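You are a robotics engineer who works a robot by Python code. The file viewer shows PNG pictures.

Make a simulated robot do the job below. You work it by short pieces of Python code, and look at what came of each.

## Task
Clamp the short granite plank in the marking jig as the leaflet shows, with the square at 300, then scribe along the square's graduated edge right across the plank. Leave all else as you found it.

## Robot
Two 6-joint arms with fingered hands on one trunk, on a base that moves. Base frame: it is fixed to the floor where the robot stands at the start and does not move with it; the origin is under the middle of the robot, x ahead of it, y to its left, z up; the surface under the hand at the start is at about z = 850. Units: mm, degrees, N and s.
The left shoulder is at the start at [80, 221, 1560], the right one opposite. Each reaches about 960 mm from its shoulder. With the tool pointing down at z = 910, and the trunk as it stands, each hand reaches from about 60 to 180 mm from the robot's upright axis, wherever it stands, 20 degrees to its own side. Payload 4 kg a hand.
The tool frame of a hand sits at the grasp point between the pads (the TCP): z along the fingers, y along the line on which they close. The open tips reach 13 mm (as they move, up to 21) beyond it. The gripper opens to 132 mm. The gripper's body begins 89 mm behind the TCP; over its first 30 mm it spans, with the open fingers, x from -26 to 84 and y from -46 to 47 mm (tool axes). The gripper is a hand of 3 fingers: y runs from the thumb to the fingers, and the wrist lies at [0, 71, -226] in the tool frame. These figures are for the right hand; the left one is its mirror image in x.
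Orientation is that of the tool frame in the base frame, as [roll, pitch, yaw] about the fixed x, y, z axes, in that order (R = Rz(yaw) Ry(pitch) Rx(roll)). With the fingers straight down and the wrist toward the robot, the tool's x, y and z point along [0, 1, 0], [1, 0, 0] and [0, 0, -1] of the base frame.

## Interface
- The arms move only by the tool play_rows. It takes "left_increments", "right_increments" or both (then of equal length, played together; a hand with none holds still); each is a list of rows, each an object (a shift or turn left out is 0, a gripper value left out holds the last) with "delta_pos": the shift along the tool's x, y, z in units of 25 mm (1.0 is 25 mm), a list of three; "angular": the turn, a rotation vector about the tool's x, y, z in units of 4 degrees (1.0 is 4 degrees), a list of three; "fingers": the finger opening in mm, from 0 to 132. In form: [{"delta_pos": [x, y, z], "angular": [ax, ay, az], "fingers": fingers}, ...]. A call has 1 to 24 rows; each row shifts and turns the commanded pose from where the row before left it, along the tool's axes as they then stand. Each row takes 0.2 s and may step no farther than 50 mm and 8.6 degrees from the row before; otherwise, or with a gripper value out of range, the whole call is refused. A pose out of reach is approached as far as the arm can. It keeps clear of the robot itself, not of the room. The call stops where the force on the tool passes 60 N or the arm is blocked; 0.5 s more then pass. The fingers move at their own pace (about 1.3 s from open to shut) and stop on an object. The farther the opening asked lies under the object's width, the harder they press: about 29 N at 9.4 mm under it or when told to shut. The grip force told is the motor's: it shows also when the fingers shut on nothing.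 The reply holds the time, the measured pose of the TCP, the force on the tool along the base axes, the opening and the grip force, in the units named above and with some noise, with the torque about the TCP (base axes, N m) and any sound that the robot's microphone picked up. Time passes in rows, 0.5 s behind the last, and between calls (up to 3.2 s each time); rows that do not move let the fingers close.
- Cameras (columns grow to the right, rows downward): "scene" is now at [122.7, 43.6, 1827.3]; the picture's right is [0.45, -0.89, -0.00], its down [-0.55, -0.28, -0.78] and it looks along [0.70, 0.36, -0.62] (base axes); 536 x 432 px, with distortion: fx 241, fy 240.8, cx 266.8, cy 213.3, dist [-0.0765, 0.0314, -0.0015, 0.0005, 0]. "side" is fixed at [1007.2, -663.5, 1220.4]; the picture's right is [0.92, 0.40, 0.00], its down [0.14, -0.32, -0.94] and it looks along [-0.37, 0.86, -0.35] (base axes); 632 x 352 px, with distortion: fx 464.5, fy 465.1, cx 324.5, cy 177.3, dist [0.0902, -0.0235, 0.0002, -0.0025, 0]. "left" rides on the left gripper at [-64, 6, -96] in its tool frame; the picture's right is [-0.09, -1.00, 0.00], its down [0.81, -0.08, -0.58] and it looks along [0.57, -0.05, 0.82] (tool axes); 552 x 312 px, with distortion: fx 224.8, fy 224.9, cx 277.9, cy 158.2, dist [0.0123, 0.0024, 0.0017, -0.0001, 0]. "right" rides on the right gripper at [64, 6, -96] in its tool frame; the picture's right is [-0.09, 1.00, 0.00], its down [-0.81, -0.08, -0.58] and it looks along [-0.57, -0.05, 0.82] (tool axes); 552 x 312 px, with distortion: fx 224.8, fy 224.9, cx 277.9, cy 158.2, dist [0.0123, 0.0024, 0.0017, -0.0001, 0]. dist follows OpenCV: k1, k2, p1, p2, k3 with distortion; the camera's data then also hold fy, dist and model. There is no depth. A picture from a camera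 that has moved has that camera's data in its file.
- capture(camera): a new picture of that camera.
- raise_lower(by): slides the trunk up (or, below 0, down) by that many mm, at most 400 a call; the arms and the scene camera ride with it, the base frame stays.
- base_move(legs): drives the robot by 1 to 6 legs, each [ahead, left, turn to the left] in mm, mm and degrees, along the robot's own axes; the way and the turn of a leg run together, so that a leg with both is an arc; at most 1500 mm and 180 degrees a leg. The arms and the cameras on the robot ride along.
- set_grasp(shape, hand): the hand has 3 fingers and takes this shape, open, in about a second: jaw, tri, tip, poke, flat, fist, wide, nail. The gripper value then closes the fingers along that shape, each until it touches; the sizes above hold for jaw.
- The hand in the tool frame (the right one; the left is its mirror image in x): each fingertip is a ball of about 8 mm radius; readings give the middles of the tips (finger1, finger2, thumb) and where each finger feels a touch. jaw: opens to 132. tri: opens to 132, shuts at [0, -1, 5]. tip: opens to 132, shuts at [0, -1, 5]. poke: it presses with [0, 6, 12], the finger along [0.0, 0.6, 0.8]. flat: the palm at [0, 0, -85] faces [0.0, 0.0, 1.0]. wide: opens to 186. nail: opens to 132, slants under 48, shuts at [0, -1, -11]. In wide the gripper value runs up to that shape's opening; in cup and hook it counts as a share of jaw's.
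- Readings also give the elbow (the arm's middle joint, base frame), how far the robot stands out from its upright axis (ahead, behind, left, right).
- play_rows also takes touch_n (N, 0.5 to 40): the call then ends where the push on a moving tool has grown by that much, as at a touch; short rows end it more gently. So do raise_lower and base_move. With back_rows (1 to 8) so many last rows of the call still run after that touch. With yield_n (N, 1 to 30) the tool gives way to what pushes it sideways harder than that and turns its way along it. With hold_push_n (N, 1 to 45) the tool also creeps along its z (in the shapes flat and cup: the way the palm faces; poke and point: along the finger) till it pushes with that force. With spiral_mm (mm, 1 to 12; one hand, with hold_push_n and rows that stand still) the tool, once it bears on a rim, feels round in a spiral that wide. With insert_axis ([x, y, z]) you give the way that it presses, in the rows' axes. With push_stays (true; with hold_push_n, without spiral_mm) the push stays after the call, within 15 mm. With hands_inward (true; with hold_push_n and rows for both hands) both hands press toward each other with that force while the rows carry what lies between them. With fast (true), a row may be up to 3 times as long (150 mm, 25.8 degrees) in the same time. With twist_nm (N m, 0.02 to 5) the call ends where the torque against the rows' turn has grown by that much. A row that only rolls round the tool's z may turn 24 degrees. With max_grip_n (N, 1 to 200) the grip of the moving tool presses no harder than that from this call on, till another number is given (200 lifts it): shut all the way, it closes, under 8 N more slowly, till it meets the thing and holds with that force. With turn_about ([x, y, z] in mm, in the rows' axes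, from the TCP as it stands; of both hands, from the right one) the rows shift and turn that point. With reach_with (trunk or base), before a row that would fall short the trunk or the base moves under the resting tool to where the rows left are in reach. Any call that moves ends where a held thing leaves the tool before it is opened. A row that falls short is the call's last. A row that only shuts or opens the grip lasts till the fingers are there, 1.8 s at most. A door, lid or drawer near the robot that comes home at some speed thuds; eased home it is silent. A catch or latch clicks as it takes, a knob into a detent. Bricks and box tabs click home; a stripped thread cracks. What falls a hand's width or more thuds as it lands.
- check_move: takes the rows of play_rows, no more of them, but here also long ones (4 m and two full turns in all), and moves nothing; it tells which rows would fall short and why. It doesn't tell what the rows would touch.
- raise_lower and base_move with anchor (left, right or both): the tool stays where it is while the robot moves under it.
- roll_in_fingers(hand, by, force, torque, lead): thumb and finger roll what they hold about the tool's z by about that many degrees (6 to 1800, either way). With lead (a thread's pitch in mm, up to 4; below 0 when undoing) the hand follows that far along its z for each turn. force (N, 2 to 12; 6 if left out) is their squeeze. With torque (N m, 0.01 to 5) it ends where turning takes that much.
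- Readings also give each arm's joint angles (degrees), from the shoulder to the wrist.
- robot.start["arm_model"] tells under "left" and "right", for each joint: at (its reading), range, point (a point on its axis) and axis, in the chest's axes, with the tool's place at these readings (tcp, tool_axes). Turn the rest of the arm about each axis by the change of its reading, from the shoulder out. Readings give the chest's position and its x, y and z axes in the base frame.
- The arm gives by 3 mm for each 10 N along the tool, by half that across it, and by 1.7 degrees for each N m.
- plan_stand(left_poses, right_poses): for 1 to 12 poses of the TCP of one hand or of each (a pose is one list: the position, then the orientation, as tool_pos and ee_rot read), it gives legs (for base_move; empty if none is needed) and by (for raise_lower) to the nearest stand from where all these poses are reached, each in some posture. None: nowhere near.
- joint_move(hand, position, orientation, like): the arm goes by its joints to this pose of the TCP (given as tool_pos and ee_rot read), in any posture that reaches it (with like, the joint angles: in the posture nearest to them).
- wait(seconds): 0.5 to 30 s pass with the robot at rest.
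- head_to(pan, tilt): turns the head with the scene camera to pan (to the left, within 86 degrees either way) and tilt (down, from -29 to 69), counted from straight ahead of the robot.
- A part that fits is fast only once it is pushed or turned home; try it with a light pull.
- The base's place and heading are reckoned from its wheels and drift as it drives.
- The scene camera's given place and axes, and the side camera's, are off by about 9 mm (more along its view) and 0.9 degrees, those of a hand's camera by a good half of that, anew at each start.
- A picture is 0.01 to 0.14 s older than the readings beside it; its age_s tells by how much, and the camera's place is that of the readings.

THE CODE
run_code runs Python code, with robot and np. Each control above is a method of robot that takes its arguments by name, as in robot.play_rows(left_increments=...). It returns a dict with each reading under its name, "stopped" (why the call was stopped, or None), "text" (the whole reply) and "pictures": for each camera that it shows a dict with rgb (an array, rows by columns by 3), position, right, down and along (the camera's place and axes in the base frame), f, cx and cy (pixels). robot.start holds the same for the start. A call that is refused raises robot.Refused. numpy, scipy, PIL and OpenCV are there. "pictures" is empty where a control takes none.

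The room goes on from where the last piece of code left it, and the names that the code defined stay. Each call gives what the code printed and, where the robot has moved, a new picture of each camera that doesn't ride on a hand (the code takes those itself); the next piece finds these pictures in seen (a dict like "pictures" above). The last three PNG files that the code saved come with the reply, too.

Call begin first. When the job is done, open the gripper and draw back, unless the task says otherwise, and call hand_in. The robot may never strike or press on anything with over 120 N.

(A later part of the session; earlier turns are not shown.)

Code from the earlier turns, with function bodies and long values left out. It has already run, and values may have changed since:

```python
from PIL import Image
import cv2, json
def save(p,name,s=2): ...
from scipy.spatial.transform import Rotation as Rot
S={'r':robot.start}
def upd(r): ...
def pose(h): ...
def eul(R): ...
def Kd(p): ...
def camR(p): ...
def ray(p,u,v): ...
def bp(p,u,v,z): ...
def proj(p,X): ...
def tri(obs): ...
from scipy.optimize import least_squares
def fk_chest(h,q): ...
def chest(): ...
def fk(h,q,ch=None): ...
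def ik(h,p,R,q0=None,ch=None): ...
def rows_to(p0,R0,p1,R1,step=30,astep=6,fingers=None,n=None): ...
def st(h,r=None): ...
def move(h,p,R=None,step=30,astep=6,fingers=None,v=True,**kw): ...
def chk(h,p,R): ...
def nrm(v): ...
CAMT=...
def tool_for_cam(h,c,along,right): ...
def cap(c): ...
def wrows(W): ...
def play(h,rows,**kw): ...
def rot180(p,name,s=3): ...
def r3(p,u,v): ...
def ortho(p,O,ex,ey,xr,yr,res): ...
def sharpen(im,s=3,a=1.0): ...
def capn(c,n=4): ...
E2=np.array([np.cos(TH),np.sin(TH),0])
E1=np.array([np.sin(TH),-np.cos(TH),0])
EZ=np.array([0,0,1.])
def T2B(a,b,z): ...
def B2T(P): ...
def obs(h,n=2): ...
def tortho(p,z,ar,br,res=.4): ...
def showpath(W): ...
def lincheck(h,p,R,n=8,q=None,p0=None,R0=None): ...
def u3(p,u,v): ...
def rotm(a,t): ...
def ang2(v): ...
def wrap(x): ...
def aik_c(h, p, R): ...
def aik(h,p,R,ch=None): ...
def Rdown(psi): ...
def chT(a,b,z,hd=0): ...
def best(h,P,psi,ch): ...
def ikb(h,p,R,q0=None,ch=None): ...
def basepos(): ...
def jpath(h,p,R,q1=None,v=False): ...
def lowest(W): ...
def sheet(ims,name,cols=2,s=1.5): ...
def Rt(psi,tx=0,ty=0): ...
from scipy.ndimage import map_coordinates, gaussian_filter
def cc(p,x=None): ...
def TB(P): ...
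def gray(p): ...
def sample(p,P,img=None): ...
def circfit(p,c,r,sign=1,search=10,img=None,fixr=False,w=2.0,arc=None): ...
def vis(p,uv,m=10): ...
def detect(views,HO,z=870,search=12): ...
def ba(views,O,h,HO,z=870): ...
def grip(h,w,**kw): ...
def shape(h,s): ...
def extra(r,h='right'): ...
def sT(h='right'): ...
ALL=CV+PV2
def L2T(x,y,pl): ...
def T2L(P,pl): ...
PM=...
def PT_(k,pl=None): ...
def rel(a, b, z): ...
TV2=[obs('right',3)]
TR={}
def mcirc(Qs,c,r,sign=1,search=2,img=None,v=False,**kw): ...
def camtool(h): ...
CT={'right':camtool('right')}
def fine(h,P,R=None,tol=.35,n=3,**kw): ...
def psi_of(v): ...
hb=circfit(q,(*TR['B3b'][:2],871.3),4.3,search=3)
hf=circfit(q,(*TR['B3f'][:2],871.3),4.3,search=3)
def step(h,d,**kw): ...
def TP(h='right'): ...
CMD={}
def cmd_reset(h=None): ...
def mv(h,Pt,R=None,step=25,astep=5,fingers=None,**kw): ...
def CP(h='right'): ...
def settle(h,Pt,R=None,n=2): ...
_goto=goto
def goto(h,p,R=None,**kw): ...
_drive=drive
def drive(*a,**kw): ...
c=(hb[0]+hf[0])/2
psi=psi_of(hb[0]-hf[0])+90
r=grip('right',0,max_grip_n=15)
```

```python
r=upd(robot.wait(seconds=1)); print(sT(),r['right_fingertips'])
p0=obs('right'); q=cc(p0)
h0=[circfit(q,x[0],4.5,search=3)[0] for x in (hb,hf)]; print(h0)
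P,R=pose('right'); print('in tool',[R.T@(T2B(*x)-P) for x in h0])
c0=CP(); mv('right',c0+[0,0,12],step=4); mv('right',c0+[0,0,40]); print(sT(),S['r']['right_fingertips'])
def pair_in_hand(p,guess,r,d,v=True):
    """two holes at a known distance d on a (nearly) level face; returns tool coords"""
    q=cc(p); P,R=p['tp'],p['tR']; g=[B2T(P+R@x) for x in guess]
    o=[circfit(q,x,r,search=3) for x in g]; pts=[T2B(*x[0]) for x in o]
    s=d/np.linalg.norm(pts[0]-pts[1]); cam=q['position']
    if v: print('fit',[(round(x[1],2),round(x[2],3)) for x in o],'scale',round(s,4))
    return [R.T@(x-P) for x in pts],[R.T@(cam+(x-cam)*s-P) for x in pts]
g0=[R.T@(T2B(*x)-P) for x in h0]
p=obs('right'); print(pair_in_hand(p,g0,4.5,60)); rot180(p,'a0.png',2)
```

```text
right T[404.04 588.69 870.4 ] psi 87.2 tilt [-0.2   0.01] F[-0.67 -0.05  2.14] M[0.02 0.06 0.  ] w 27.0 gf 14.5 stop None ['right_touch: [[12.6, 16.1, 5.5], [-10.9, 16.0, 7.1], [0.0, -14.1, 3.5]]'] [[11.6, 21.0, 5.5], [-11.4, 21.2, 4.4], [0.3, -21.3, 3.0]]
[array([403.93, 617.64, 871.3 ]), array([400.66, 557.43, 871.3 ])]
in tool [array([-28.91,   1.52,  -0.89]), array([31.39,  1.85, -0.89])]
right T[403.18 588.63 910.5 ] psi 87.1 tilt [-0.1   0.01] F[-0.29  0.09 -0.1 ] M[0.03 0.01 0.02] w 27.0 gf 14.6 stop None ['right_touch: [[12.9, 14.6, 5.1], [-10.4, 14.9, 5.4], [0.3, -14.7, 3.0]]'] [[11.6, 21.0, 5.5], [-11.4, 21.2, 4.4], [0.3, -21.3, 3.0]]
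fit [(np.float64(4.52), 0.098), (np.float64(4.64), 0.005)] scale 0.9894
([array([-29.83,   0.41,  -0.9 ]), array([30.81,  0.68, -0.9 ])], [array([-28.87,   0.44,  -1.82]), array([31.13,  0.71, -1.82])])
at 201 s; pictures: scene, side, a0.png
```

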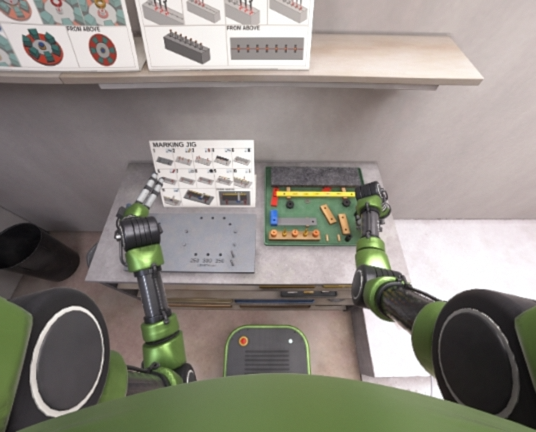

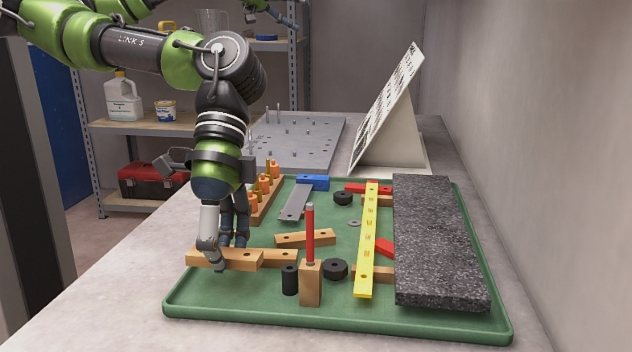

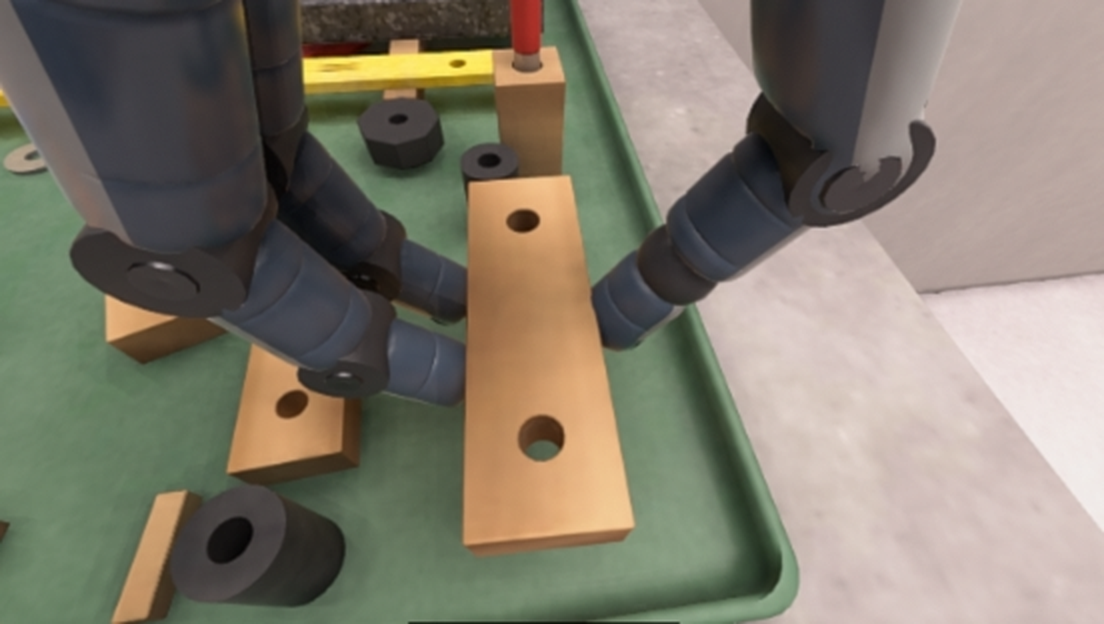

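```python
def seg(a,b,n=None,trim=1.5):
    a=np.array(a,float);b=np.array(b,float); L=np.linalg.norm(b-a); n=n or max(3,int(L/2.5)); t=np.linspace(trim/L,1-trim/L,n)[:,None]
    return a+(b-a)*t,np.tile((b-a)/L,(n,1))
def circ(c,r,n=24,a0=0,a1=360):
    th=np.radians(np.linspace(a0,a1,n,endpoint=(a1-a0<360))); return np.c_[c[0]+r*np.cos(th),c[1]+r*np.sin(th),np.full(n,c[2])],np.c_[-np.sin(th),np.cos(th),0*th]
def rect(x0,x1,y0,y1,z): return [seg((x0,y0,z),(x1,y0,z)),seg((x1,y0,z),(x1,y1,z)),seg((x1,y1,z),(x0,y1,z)),seg((x0,y1,z),(x0,y0,z))]
def edgepts(q,X,D,w):
    uv=proj(q,X); t=proj(q,X+D*.2)-uv; t/=np.linalg.norm(t,axis=1)[:,None]+1e-9; n=np.c_[-t[:,1],t[:,0]]
    ds=np.arange(-w-1,w+1.01,.125); im=q['rgb'].astype(np.float32); g=0
    for ch in range(3):
        v=np.mean([map_coordinates(im[...,ch],[uv[:,1:2]+n[:,1:2]*ds+k*t[:,1:2],uv[:,0:1]+n[:,0:1]*ds+k*t[:,0:1]],order=3,mode='nearest') for k in (-.7,0,.7)],0)
        g=g+(np.gradient(gaussian_filter(v,(0,2),mode='nearest'),axis=1)*8)**2
    g=np.sqrt(g); gw=g*np.exp(-.5*(ds/(w*1.2))**2)*(np.abs(ds)<=w); j=np.argmax(gw,1)
    for it in range(4):
        ar=np.arange(len(j)); j=np.clip(j,1,len(ds)-2); j=j+(g[ar,j+1]>g[ar,j])*1-(g[ar,j-1]>g[ar,j])*1
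    j=np.clip(j,0,len(ds)-1); stg=g[np.arange(len(j)),j]
    ok=(uv[:,0]>3)&(uv[:,0]<548)&(uv[:,1]>3)&(uv[:,1]<308)&(stg>7)&(np.abs(ds[j])<w+.5)
    return uv+n*ds[j][:,None],n,ok
def efit(qs,model,R,t,prior=(5,5,5,5,5,5),ws=(5,3,1.5,1.5),par0=(),parsd=(),mask=None):
    """model(par)->list of (pts,dirs). pose R,t maps object->frame of qs. prior sd: t (object axes, mm), rot (deg)"""
    if isinstance(qs,dict): qs=[qs]
    def get(par):
        E=model(par) if callable(model) else model; return np.vstack([e[0] for e in E]),np.vstack([e[1] for e in E])
    x=np.r_[np.zeros(6),par0]; sd=np.r_[prior,parsd]; x0=x.copy()
    def ps(x): return R@Rot.from_rotvec(np.radians(x[3:6])).as_matrix(),t+R@x[:3]
    for w in ws:
        Rr,tt=ps(x); X,D=get(x[6:]); M=[]
        for q in qs:
            e,n,ok=edgepts(q,X@Rr.T+tt,D@Rr.T,w)
            if mask is not None: ok&=mask(q,e)
            M.append((e,n,ok))
        def f(x):
            Rr,tt=ps(x); X,_=get(x[6:]); W=X@Rr.T+tt
            return np.concatenate([(((proj(q,W)-e)*n).sum(1))[ok]/.25 for q,(e,n,ok) in zip(qs,M)])
        def ff(x):
            r=f(x); k=1.0 if w<2 else 3.0
            return np.r_[np.sign(r)*k*np.sqrt(np.log1p((r/k)**2)+1e-12),(x-x0)/sd]
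        s=least_squares(ff,x,x_scale=np.minimum(sd,1)); x=s.x
    r=f(x)*.25; Rr,tt=ps(x)
    return dict(R=Rr,t=tt,par=x[6:],x=x[:6],med=float(np.median(np.abs(r))),inl=float(np.mean(np.abs(r)<.5)),n=len(r),X=get(x[6:])[0]@Rr.T+tt,sd=np.sqrt(np.diag(np.linalg.inv(s.jac.T@s.jac))))
def overlay(q,Xs,name=None,s=4,box=None,rot=False,col=((255,0,255),(0,255,0),(0,200,255))):
    if isinstance(Xs,np.ndarray): Xs=[Xs]
    uvs=[proj(q,X) for X in Xs]; al=np.vstack(uvs)
    if box is None: box=(max(0,int(al[:,0].min())-25),max(0,int(al[:,1].min())-25),min(552,int(al[:,0].max())+25),min(312,int(al[:,1].max())+25))
    im=cv2.resize(q['rgb'][box[1]:box[3],box[0]:box[2]],None,fx=s,fy=s,interpolation=cv2.INTER_CUBIC)
    for uv,c in zip(uvs,col):
        for u,v in uv: cv2.circle(im,(int(round((u-box[0]+.5)*s-.5)),int(round((v-box[1]+.5)*s-.5))),1,c,-1)
    if rot: im=im[::-1,::-1]
    if name: Image.fromarray(im).save(name)
    return im
def intool(p):
    t=dict(CT[p['h']]); t['rgb']=p['rgb']; return t
# object frame: z up, origin on the top face's middle
def mBear(par):
    L,Wd,r=par; return rect(-L/2,L/2,-Wd/2,Wd/2,0)+[circ((30,0,0),r),circ((-30,0,0),r)]
FL=np.diag([1,-1,-1.])
def rep(f):
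    e=Rot.from_matrix(f['R']@FL).as_euler('xyz',degrees=True)
    print('t',f['t'],'rpy',e,'par',f['par'],'med %.2f inl %.2f n %d'%(f['med'],f['inl'],f['n']),'sd',f['sd'][:6])
fb=efit(intool(p),mBear,FL,np.array([1,.5,-1.5]),par0=(95,30,4.5),parsd=(1,.5,.3)); rep(fb)
overlay(intool(p),fb['X'],'a0.png',rot=True)
P,R=p0['tp'],p0['tR']; f0=efit(intool(p0),mBear,FL,np.array([1,1.5,-1.]),par0=(95,30,4.5),parsd=(1,.5,.3)); rep(f0)
```

```text
Traceback (most recent call last):
  File "code40", line 61, in <module>
    fb=efit(intool(p),mBear,FL,np.array([1,.5,-1.5]),par0=(95,30,4.5),parsd=(1,.5,.3)); rep(fb)
  File "code40", line 39, in efit
    s=least_squares(ff,x,x_scale=np.minimum(sd,1)); x=s.x
  File "code40", line 37, in ff
    r=f(x); k=1.0 if w<2 else 3.0
  File "code40", line 35, in f
    return np.concatenate([(((proj(q,W)-e)*n).sum(1))[ok]/.25 for q,(e,n,ok) in zip(qs,M)])
                              ~~~~~~~~~^~
ValueError: operands could not be broadcast together with shapes (146,2) (148,2)
at 201 s; pictures: none, as the robot has not moved
```

```python
def rect(x0,x1,y0,y1,z,nx=30,ny=12): return [seg((x0,y0,z),(x1,y0,z),nx),seg((x1,y0,z),(x1,y1,z),ny),seg((x1,y1,z),(x0,y1,z),nx),seg((x0,y1,z),(x0,y0,z),ny)]
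fb=efit(intool(p),mBear,FL,np.array([1,.5,-1.5]),par0=(95,30,4.5),parsd=(1,.5,.3)); rep(fb)
overlay(intool(p),fb['X'],'a0.png',rot=True)
f0=efit(intool(p0),mBear,FL,np.array([1,1.5,-1.]),par0=(95,30,4.5),parsd=(1,.5,.3)); rep(f0)
```

```text
t [ 0.53  2.7  -2.27] rpy [1.48 0.04 0.32] par [94.71 29.71  4.54] med 0.12 inl 0.97 n 132 sd [0.09 0.02 0.18 0.33 0.13 0.03]
t [ 0.62  2.71 -2.48] rpy [1.65 0.2  0.34] par [94.71 29.64  4.51] med 0.12 inl 0.99 n 132 sd [0.09 0.02 0.18 0.32 0.14 0.03]
at 201 s; pictures: a0.png
```

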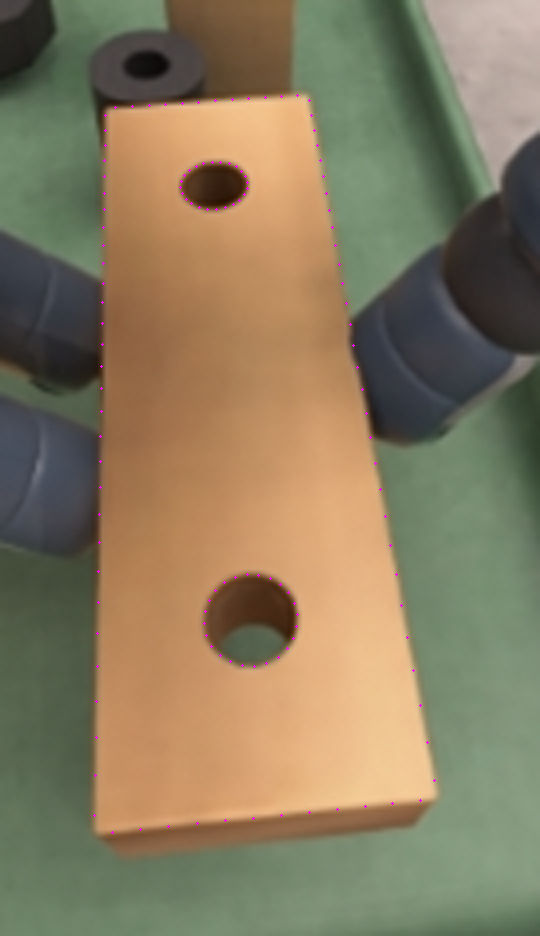

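```python
A=np.array([np.r_[v['tR'].T@(v['position']-v['tp']),np.degrees(Rot.from_matrix(CAMT['right'][1].T@v['tR'].T@camR(v)).as_rotvec())] for v in ALL+TV2+[p0,p]])
print(A); print(A.mean(0),A.std(0))
```

```text
[[ 64.48   3.7  -95.46   0.02  -0.05  -0.07]
 [ 64.03   4.81 -96.02  -0.02  -0.06  -0.  ]
 [ 64.73   5.05 -96.47   0.08  -0.1   -0.07]
 [ 65.68   4.1  -96.32   0.11  -0.13  -0.1 ]
 [ 65.39   5.42 -96.12   0.16  -0.01  -0.11]
 [ 64.01   5.68 -96.89   0.13  -0.1    0.15]
 [ 63.73   5.56 -97.16  -0.03  -0.12  -0.01]
 [ 64.8    4.54 -96.42   0.05  -0.09   0.  ]
 [ 63.74   5.   -96.51   0.09  -0.03   0.04]
 [ 64.84   5.33 -96.98   0.21  -0.08  -0.15]
 [ 63.66   6.28 -96.91  -0.02  -0.1   -0.05]
 [ 64.84   5.8  -95.82  -0.11  -0.21  -0.14]
 [ 63.21   5.79 -95.51   0.18  -0.15  -0.11]
 [ 64.48   6.75 -95.61   0.06  -0.12  -0.02]
 [ 62.19   5.97 -95.28   0.13  -0.26   0.04]
 [ 63.25   7.23 -94.92  -0.01  -0.11  -0.08]
 [ 65.22   5.34 -96.15   0.17  -0.     0.01]
 [ 65.08   4.88 -96.86   0.    -0.22  -0.11]
 [ 63.12   5.09 -95.85   0.01  -0.05   0.13]
 [ 65.08   5.86 -95.55   0.17  -0.03  -0.05]
 [ 62.94   5.47 -96.79   0.13  -0.42  -0.19]
 [ 63.06   6.19 -96.2    0.04   0.01   0.  ]
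 [ 61.82   5.75 -95.2    0.23  -0.04  -0.1 ]
 [ 63.41   7.69 -96.33   0.08  -0.04  -0.05]
 [ 64.55   7.01 -95.28  -0.02  -0.19  -0.16]
 [ 64.02   5.57 -96.09   0.11  -0.04  -0.14]]
[ 64.05   5.61 -96.1    0.07  -0.11  -0.05] [0.97 0.89 0.61 0.08 0.09 0.08]
at 201 s; pictures: none, as the robot has not moved
```

```python
c0=np.array(cap('right')['position']); t0=TP(); tot=np.zeros(3); f00=None
for d in [(0,0,2),(1,0,0),(1,0,0),(-1,0,0),(0,1,0),(0,-1,0),(0,0,-2),(-1,0,0)]:
    step('right',d); tot+=d; pp=cap('right'); pp['h']='right'
    o=circfit(cc(pp),TR['post1'],4.6,search=2)
    print(d,'cam',B2T(pp['position']-c0)-tot,'tcp',TP()-t0-tot,'post',o[0])
```

```text
(0, 0, 2) cam [-0.12  0.66 -1.4 ] tcp [ 0.43 -0.65 -1.3 ] post [333.96 552.96 891.91]
(1, 0, 0) cam [-0.32  0.53 -1.  ] tcp [ 1.21  0.07 -0.3 ] post [333.58 552.58 891.91]
(1, 0, 0) cam [-0.19  0.82 -0.6 ] tcp [ 0.08  0.32 -2.  ] post [333.32 552.23 891.91]
(-1, 0, 0) cam [ 0.31  0.55 -0.4 ] tcp [ 0.61  0.15 -1.8 ] post [333.3  552.16 891.91]
(0, 1, 0) cam [ 0.58  0.1  -1.3 ] tcp [ 1.25  0.63 -0.5 ] post [334.76 551.39 891.91]
(0, -1, 0) cam [-1.39  1.16 -1.3 ] tcp [-0.07  0.66  0.3 ] post [333.52 552.   891.91]
(0, 0, -2) cam [-1.73  0.01 -1.5 ] tcp [ 0.33 -0.08 -0.3 ] post [332.6  552.23 891.91]
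(-1, 0, 0) cam [-1.28 -0.45 -0.1 ] tcp [-0.27 -0.55 -1.1 ] post [332.79 552.15 891.91]
at 206 s; pictures: scene, side
```

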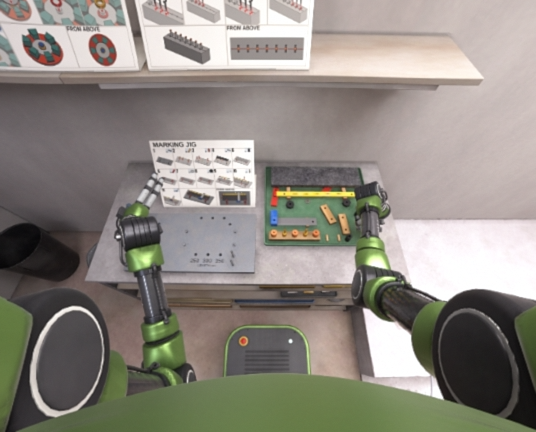

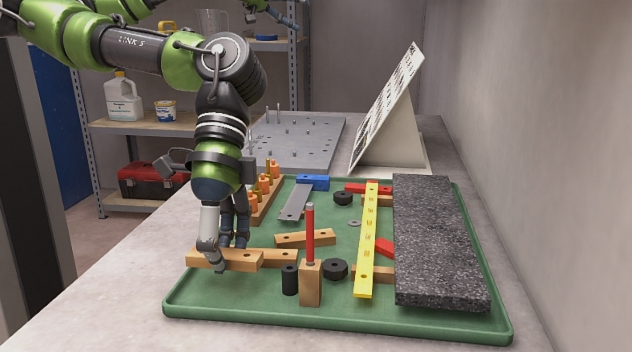

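```python
MOUNT={'right':(A.mean(0)[:3].copy(),CAMT['right'][1]@Rot.from_rotvec(np.radians(A.mean(0)[3:])).as_matrix())}
def setCT(h):
    t={k:v for k,v in CT['right'].items() if k in ('f','fy','cx','cy','dist')}; t['h']=h; t['position']=MOUNT[h][0]; M=MOUNT[h][1]; t['right'],t['down'],t['along']=M[:,0],M[:,1],M[:,2]; CT[h]=cc(t)
setCT('right')
def place_cam(q,P,R):
    t=CT[q['h']]; q=dict(q); q['position']=P+R@t['position']
    for k in ('right','down','along'): q[k]=R@t[k]
    q['tp'],q['tR']=P,R; return q
def look(h='right',n=2,wait=False):
    if wait: upd(robot.wait(seconds=.5))
    p=obs(h,n); Rc=camR(p)@MOUNT[h][1].T
    R=Rot.from_matrix([Rc,p['tR']]).mean().as_matrix(); P=(p['tp']+p['position']-R@MOUNT[h][0])/2
    return place_cam(p,P,R)
fb=efit(intool(p),mBear,FL,np.array([1,2,-1.5]),par0=(95,30,4.5),parsd=(1,.5,.3)); rep(fb)
print(CT['right']['position'])
mv('right',(380,570,960)); mv('right',(320,570,1000),Rdown(90)); print(sT())
drive(-450,40); print(sT())
q=look(); rot180(q,'a0.png',2)
```

```text
t [ 1.18  0.49 -2.08] rpy [1.54 0.08 0.35] par [94.71 29.69  4.54] med 0.12 inl 0.97 n 132 sd [0.09 0.02 0.19 0.33 0.13 0.03]
[ 60.73   3.41 -88.4 ]
right T[322.1  570.51 997.7 ] psi 90.2 tilt [0.1 0.1] F[ 0.51 -0.05  1.4 ] M[-0.02 -0.01  0.  ] w 27.6 gf 14.8 stop None ['right_touch: [[11.8, 14.2, 5.7], [-10.6, 15.8, 4.7], [0.1, -15.2, 2.6]]']
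base [-460.    44.4   -1.1] None []
right T[-122.73  573.99  996.8 ] psi 89.7 tilt [-0.1  0.1] F[-0.56 -0.15  0.  ] M[0.05 0.04 0.01] w 26.4 gf 15.1 stop None ['right_touch: [[11.7, 14.9, 4.3], [-10.5, 15.1, 5.8], [0.7, -15.5, 4.1]]']
at 211 s; pictures: scene, side, a0.png
```

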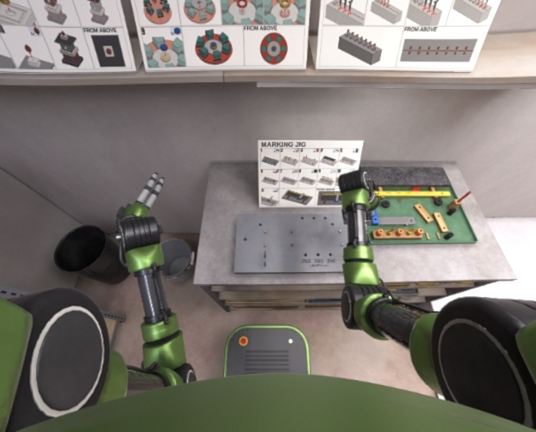

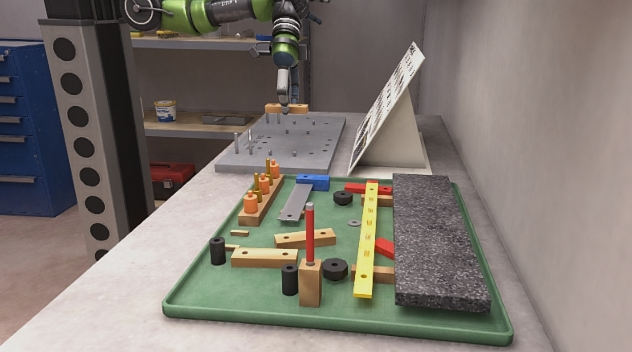

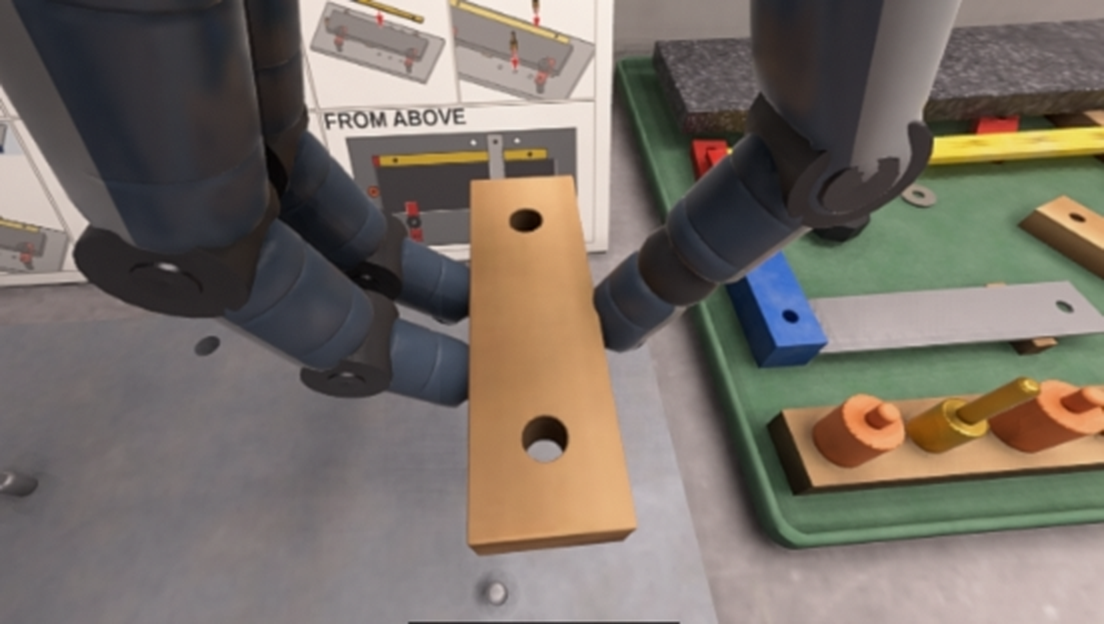

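```python
S['free']=[k for k in PM]
def locPlate(qs,keys=None,big=16,v=True,store=True):
    keys=keys or S['free']; pl=S['pl'].copy(); hk=[k for k in keys if PM[k][2]==872]
    if big:
        res=.5; best_=None; acc={}
        ds=np.arange(-big,big+.01,res)
        for q in qs:
            im=tortho(q,872,(-620,0),(380,720),res).astype(np.float32).mean(2)
            k=np.arange(-10,10.01,res); KX,KY=np.meshgrid(k,k); D=np.hypot(KX,KY); inn=(D<5.4).astype(np.float32); out=((D>6.8)&(D<9.5)).astype(np.float32)
            mo=cv2.filter2D(im,-1,out/out.sum()); so=np.sqrt(np.maximum(cv2.filter2D(im*im,-1,out/out.sum())-mo*mo,0))
            sc_=np.clip(mo-cv2.filter2D(im,-1,inn/inn.sum())-1.5*so,0,50)
            for da in np.arange(-1.5,1.51,.25):
                cen=L2T(250,0,pl); p2=np.r_[cen-L2T(250,0,(0,0,pl[2]+da)),pl[2]+da]
                for k_ in hk:
                    c=PT_(k_,p2)
                    if (T2B(*c)-q['position'])@q['along']<30: continue
                    uv=proj(q,T2B(*c))[0]
                    if not(0<uv[0]<552 and 0<uv[1]<312): continue
                    A_,B_=np.meshgrid(ds,ds)
                    acc[da]=acc.get(da,0)+map_coordinates(sc_,[(720-c[1]-B_)/res,(c[0]+A_+620)/res],order=1)
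        da=max(acc,key=lambda k:acc[k].max()); i=np.unravel_index(np.argmax(acc[da]),acc[da].shape)
        cen=L2T(250,0,pl)+[ds[i[1]],ds[i[0]]]; pl=np.r_[cen-L2T(250,0,(0,0,pl[2]+da)),pl[2]+da]
    ob=[]
    for i,q in enumerate(qs):
        for k in keys:
            c=PT_(k,pl)
            if (T2B(*c)-q['position'])@q['along']<30: continue
            uv=proj(q,T2B(*c))[0]
            if not(9<uv[0]<543 and 9<uv[1]<303): continue
            if k in hk:
                cf,r,e,stg=circfit(q,c,6.05,search=2.5); good=e<.12 and 5.65<r<6.5 and stg>6
            else:
                cf,r,e,stg=circfit(q,c,2.9,sign=-1,search=2,w=1.3); good=e<.15 and 2.5<r<3.4 and stg>18
            if good: ob.append((i,k,cf))
    f=lambda x:np.r_[np.concatenate([PT_(k,x)[:2]-cf[:2] for i,k,cf in ob]),(x[2]-pl[2])*.3]
    s=least_squares(f,pl,loss='soft_l1',f_scale=.4); rs=s.fun[:-1].reshape(-1,2)
    if v:
        for i in range(len(qs)):
            m=[j for j,o in enumerate(ob) if o[0]==i]
            if m: print(' view',i,[ob[j][1] for j in m],'mean',rs[m].mean(0),'sd',rs[m].std(0))
        print('plate',s.x,'change',s.x-S['pl'])
    if store: S['pl']=s.x
    return s.x
goto('right',T2B(-230,500,1010),Rt(90,0,10)); q1=look(wait=True)
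goto('right',T2B(-150,490,1000),Rt(90,0,10)); q2=look(wait=True)
locPlate([q1,q2]); sheet([q1,q2],'a0.png',2,1.4)
```

```text
view 0 ['hBR', 'b250', 'f250', 'p2f', 'p3f', 'sR', 'qR'] mean [-0.33 -0.17] sd [0.38 0.37]
 view 1 ['b300', 'b350', 'f250', 'f300', 'f350'] mean [0.34 0.25] sd [0.2  0.34]
plate [-528.35  558.77   -0.5 ] change [-2.62  2.86  0.06]
at 214 s; pictures: scene, side, a0.png
```

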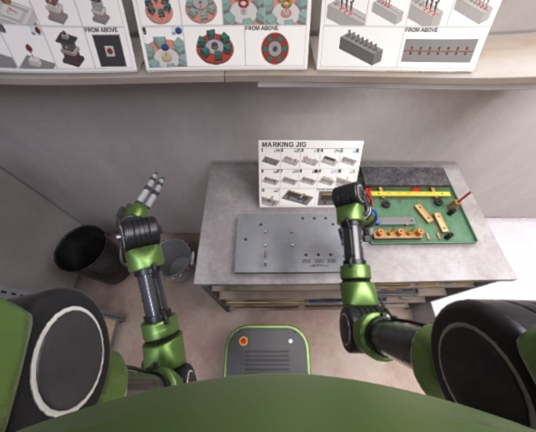

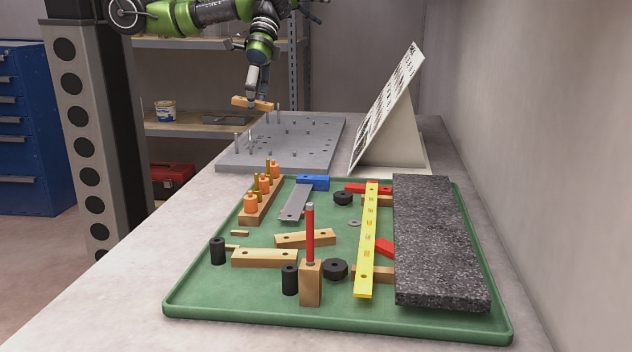

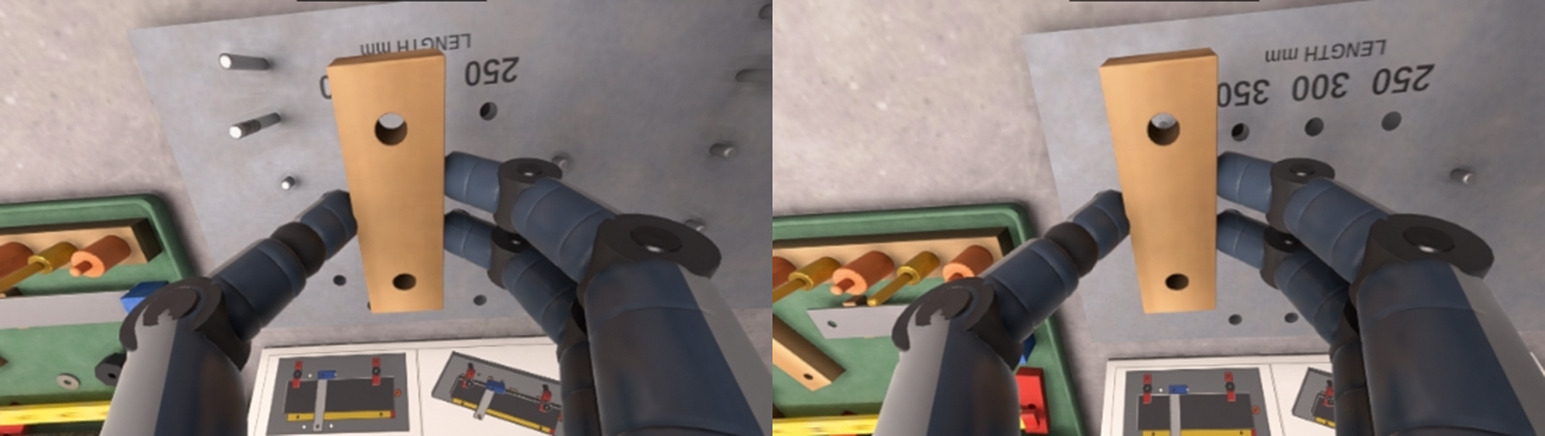

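```python
def objR(ang):
    """object z up, object x at 'ang' degrees (ccw) from E1"""
    a=np.radians(ang); x=np.cos(a)*E1+np.sin(a)*E2; return np.array([x,np.cross(EZ,x),EZ]).T
def toolfor(f,Pt,Ro):
    R=Ro@f['R'].T; return B2T(T2B(*Pt)-R@f['t']),R
def fitBear(q,t0): 
    f=efit(intool(q),mBear,FL,np.array(t0),par0=(94.7,29.7,4.54),parsd=(.3,.2,.1)); rep(f); return f
def wrench(h='right',t=.5):
    r=upd(robot.wait(seconds=t)); return B2T(r[h+'_mean force']),B2T(r[h+'_torque'])
fb=fitBear(q2,fb['t'])
tgt=PT_((385.1,0,887)); Ro=objR(-90+S['pl'][2])
Pt,R=toolfor(fb,tgt,Ro); print(Pt)
goto('right',T2B(Pt[0],Pt[1],975),R); mv('right',Pt+[0,0,35],R); mv('right',Pt+[0,0,17],R); print(sT())
q=look(); fb=fitBear(q,fb['t']); locPlate([q],big=0,store=False)
print('obj now',B2T(q['tp']+q['tR']@fb['t'])-tgt)
overlay(q,[TB([PT_(k) for k in PM])],'a0.png',s=2,box=(0,0,552,312),rot=True)
```

```text
t [ 1.08 -0.2  -1.74] rpy [ 0.27 -0.55  0.26] par [94.76 29.79  4.53] med 0.12 inl 0.89 n 132 sd [0.09 0.02 0.18 0.33 0.14 0.04]
[-143.47  556.45  885.25]
right T[-143.35  557.89  901.8 ] psi 89.5 tilt [-0.2 -0.5] F[ 0.17 -0.47 -0.3 ] M[-0.01  0.    0.  ] w 26.4 gf 15.4 stop None ['right_touch: [[11.8, 15.2, 5.7], [-11.1, 15.1, 4.8], [0.4, -14.9, 4.3]]']
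t [ 1.11 -0.24 -1.83] rpy [ 0.14 -0.45  0.33] par [94.72 29.63  4.55] med 0.11 inl 0.94 n 132 sd [0.08 0.02 0.17 0.33 0.13 0.03]
 view 0 ['hBR', 'b350'] mean [ 0. -0.] sd [0.09 0.08]
plate [-528.16  559.16   -0.63] change [ 0.19  0.39 -0.12]
obj now [-0.61  1.14 16.48]
at 217 s; pictures: scene, side, a0.png
```

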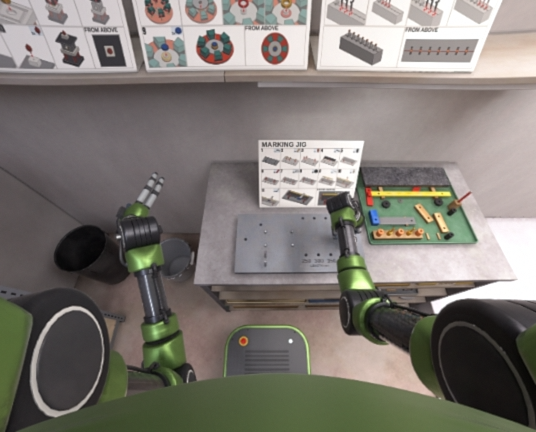

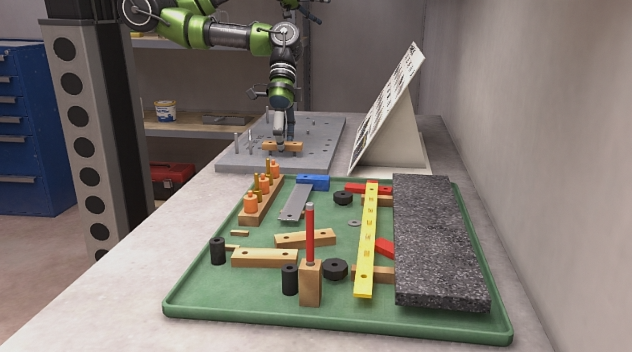

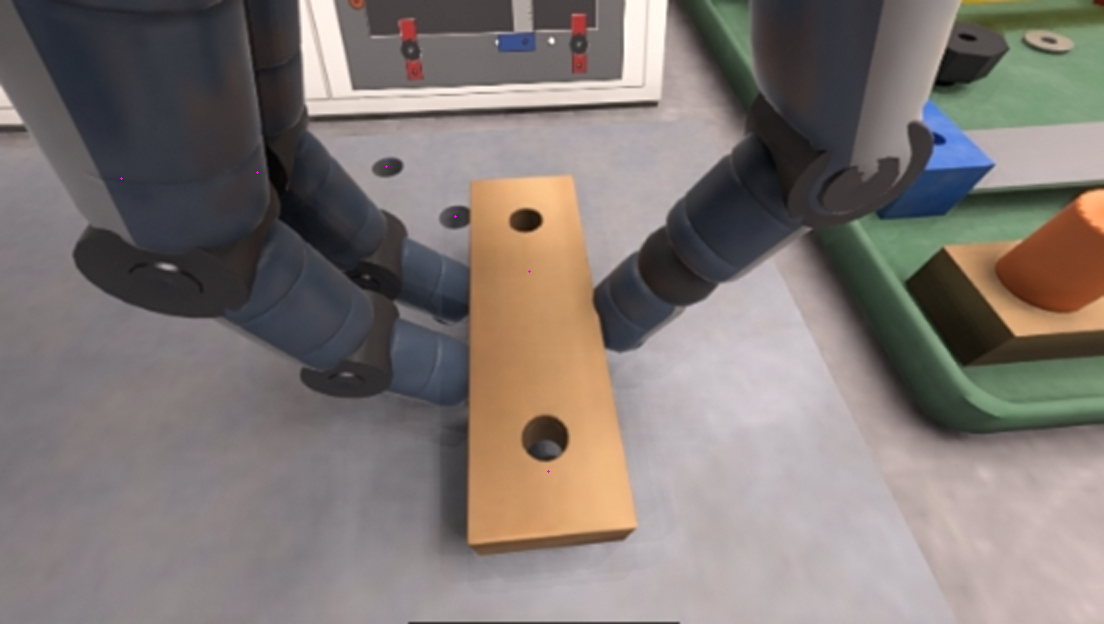

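```python
c=CP()+[.6,-1.1,0]
mv('right',(c[0],c[1],Pt[2]+14)); 
r=mv('right',(c[0],c[1],Pt[2]-2),step=1.5,touch_n=5); print(sT())
q=look(wait=True); print(sT()); fb=fitBear(q,fb['t']); print('obj now',B2T(q['tp']+q['tR']@fb['t'])-tgt)
rot180(q,'a0.png',2)
```

```text
right T[-143.49  555.32  886.8 ] psi 89.5 tilt [-0.3 -0.5] F[0.47 0.17 3.7 ] M[ 0.03 -0.08 -0.04] w 26.4 gf 14.9 stop None ['right_touch: [[12.5, 15.2, 4.7], [-11.3, 15.4, 4.7], [-1.6, -16.7, 6.0]]']
right T[-143.39  555.29  886.8 ] psi 89.5 tilt [-0.41 -0.8 ] F[ 0.36 -0.36  4.59] M[ 0.02 -0.11 -0.01] w 26.9 gf 15.2 stop None ['right_touch: [[11.7, 14.9, 4.4], [-10.8, 15.8, 5.2], [-1.7, -17.3, 5.7]]']
t [ 1.12 -0.19 -1.84] rpy [ 0.21 -0.48  0.31] par [94.72 29.64  4.54] med 0.12 inl 0.98 n 132 sd [0.08 0.02 0.17 0.32 0.13 0.03]
obj now [-0.   -1.35  1.04]
at 221 s; pictures: scene, side, a0.png
```

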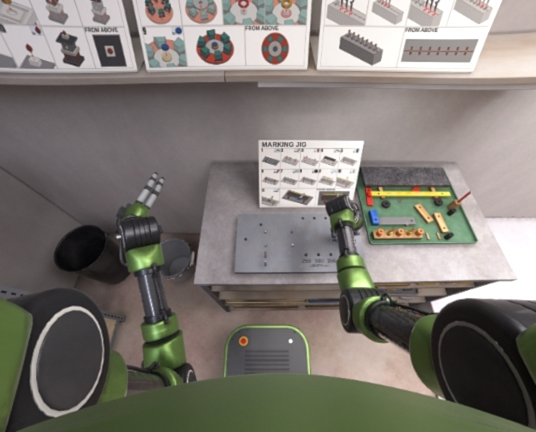

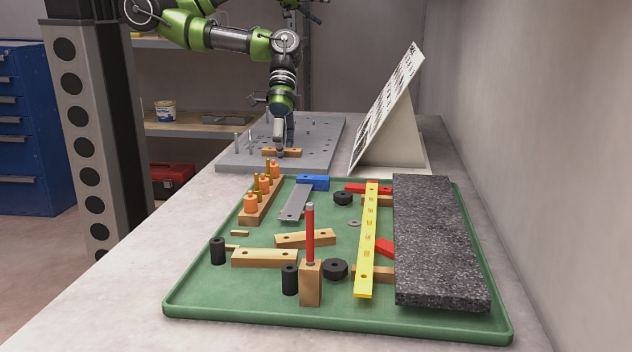

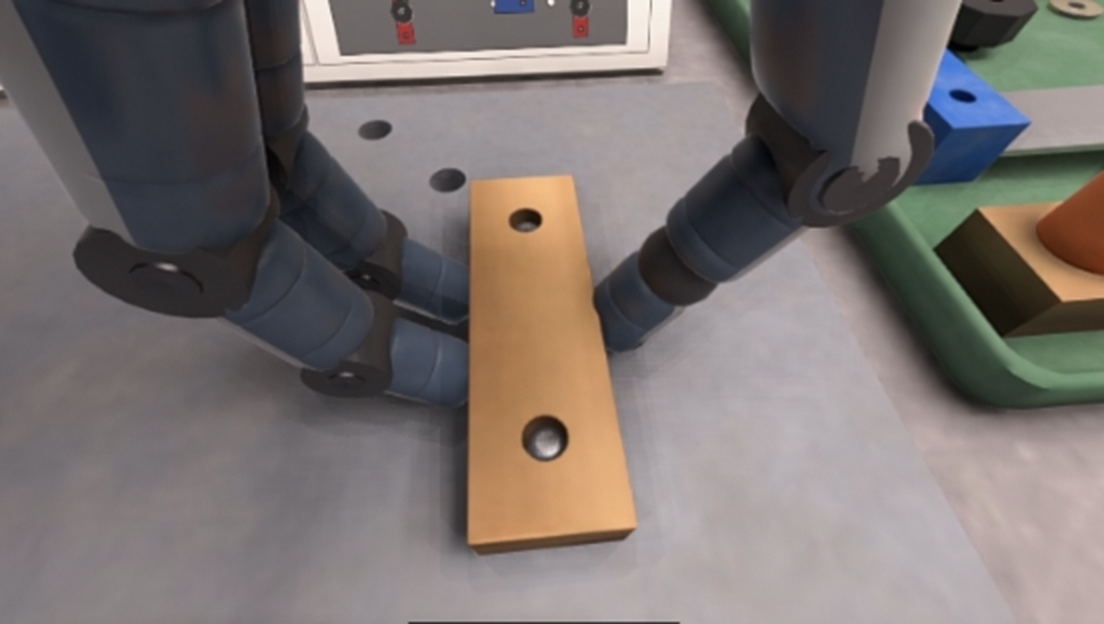

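```python
c=CP(); mv('right',c+[0,0,1.5]); grip('right',46); print(sT())
mv('right',c+[0,0,30],step=10); q=look(wait=True)
f=efit(q,mBear,objR(-90+S['pl'][2]),T2B(*tgt),par0=(94.7,29.7,4.54),parsd=(.3,.2,.1)); print(B2T(f['t'])-tgt,f['x'],f['med'])
S['free']=[k for k in S['free'] if k not in('p3b','p3f')]
mv('right',(c[0],570,1000),Rdown(90)); drive(0,40); print(sT())
def locBear(qs,c,ang):
    o=[]
    for q in qs:
        d=np.array([np.cos(np.radians(ang)),np.sin(np.radians(ang)),0])*30
        h1=circfit(q,np.array(c)+d,4.5,search=9)[0]; h2=circfit(q,np.array(c)-d,4.5,search=9)[0]
        c=(h1+h2)/2; ang=np.degrees(np.arctan2(*(h1-h2)[1::-1])); print('holes',np.linalg.norm(h1-h2))
        f=efit(q,mBear,objR(ang),T2B(*c),prior=(5,5,.3,.1,.1,5),par0=(94.7,29.7,4.54),parsd=(.3,.2,.1)); c=B2T(f['t']); x=B2T(f['R'][:,0]); ang=np.degrees(np.arctan2(x[1],x[0]))
        print('bearer',c,round(ang,2),f['med'],f['inl']); o.append(np.r_[c,ang])
    o=np.mean(o,0); return o[:3],o[3]
c=(TR['B2b']+TR['B2f'])/2; d=TR['B2f']-TR['B2b']; ang=np.degrees(np.arctan2(d[1],d[0]))
mv('right',(c[0],c[1]-15,960),Rdown(ang+180)); q=look(wait=True); c,ang=locBear([q],c,ang)
mv('right',(c[0],c[1],915),Rdown(ang+180)); q=look(wait=True); c,ang=locBear([q],c,ang); rot180(q,'a0.png',2)
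```

```text
right T[-143.34  555.48  885.6 ] psi 89.5 tilt [-0.61 -0.89] F[ 0.22 -0.03  1.73] M[ 0.02 -0.02  0.  ] w 39.1 gf 0.0 stop None []
[-0.05 -1.22  1.12] [ 1.22 -0.04  1.12  0.14 -0.08 -0.06] 0.12137670002161219
base [12.2 37.2 -0.8] None []
right T[ 324.26  568.31 1000.1 ] psi 90.6 tilt [-0.3  0.1] F[-0.52  0.36  0.3 ] M[-0.   -0.01  0.  ] w 45.3 gf 0.1 stop None []
holes 60.35340055918701
bearer [326.55 625.78 871.77] -86.72 0.11424364085640856 1.0
holes 59.65149782961673
bearer [326.61 624.69 871.25] -86.7 0.1048404642776289 1.0
at 233 s; pictures: scene, side, a0.png
```

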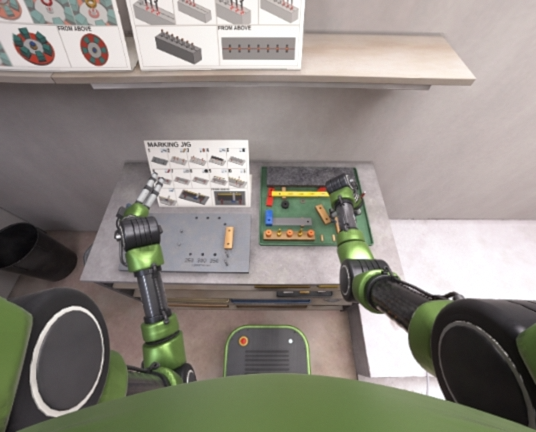

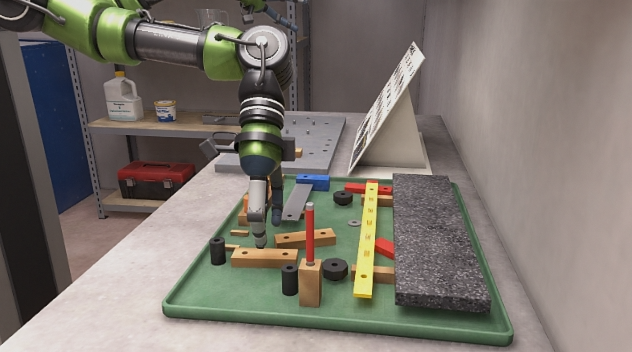

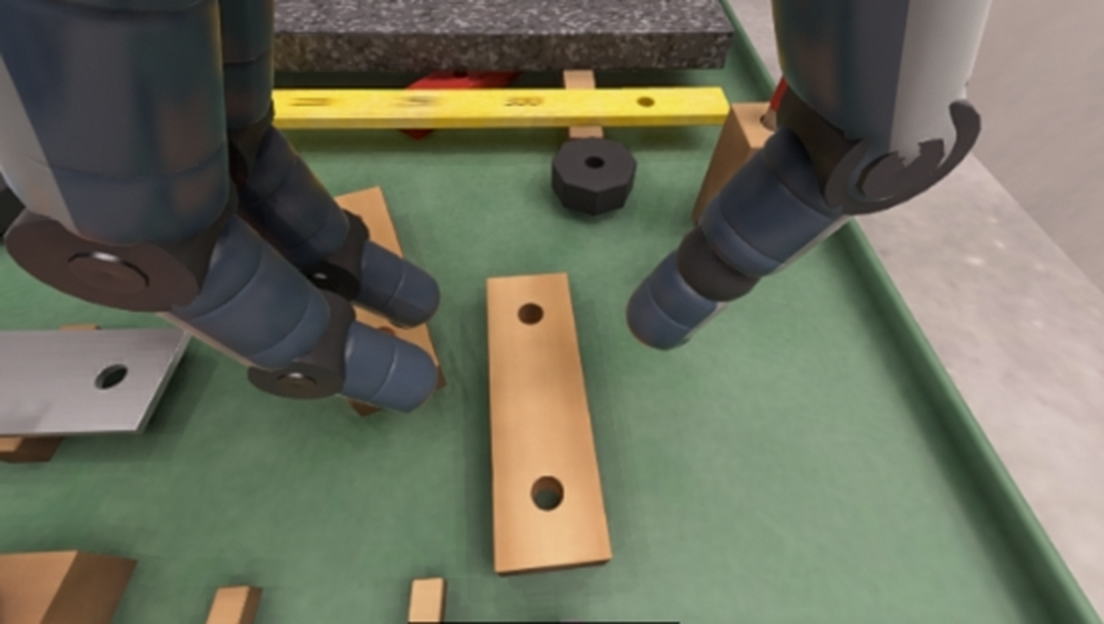

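```python
B2c,B2a=c.copy(),ang
c=(TR['B1b']+TR['B1f'])/2+[-2.7,2.5,0]; d=TR['B1f']-TR['B1b']; ang=np.degrees(np.arctan2(d[1],d[0]))
def closeon(h,N,w=0):
    grip(h,w,max_grip_n=N); r=upd(robot.wait(seconds=1)); print(sT(h)); return r
def pickBear(c,ang):
    mv('right',(c[0],c[1],915),Rdown(ang+180)); q=look(wait=True); c,ang=locBear([q],c,ang)
    R=Rdown(ang+180)
    mv('right',(c[0],c[1],885),R); r=mv('right',(c[0],c[1],872.5),step=3,touch_n=4); print(sT())
    if r['stopped'] and TP()[2]>875: raise Exception('early touch')
    closeon('right',15); c0=CP(); mv('right',c0+[0,0,12],step=4); mv('right',c0+[0,0,50]); print(sT())
    q=look(); return fitBear(q,(0,0,0)),q
mv('right',(B2c[0]-20,B2c[1]+10,935))
fb,q=pickBear(c,ang); overlay(intool(q),fb['X'],'a0.png',s=2,box=(0,0,552,312),rot=True)
```

```text
holes 60.817580934612785
bearer [263.45 674.9  872.36] -68.94 0.11886348111031601 1.0
right T[262.99 674.48 870.8 ] psi 111.2 tilt [ 0.02 -0.32] F[ 0.47  0.17 -0.1 ] M[ 0.03 -0.01 -0.01] w 45.3 gf 0.0 stop None ['right_touch: [-, -, [-5.0, -35.4, 14.4]]']
right T[262.72 674.25 870.6 ] psi 111.2 tilt [ 0.02 -0.32] F[-0.11 -0.07  0.04] M[-0.01 -0.01 -0.02] w 26.4 gf 14.9 stop None ['right_touch: [[12.2, 16.1, 5.0], [-12.2, 15.7, 4.9], [-0.4, -14.3, 2.4]]']
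right T[264.61 674.31 920.  ] psi 111.2 tilt [ 0.02 -0.32] F[-0.07  0.12 -0.2 ] M[ 0.01 -0.    0.01] w 26.5 gf 15.0 stop None ['right_touch: [[12.0, 15.6, 5.2], [-10.4, 16.2, 5.1], [0.5, -14.7, 4.6]]']
t [ 0.65  1.34 -1.98] rpy [ 1.92 -0.77  0.26] par [94.62 29.68  4.54] med 0.12 inl 0.98 n 132 sd [0.08 0.02 0.17 0.36 0.13 0.03]
at 242 s; pictures: scene, side, a0.png
```

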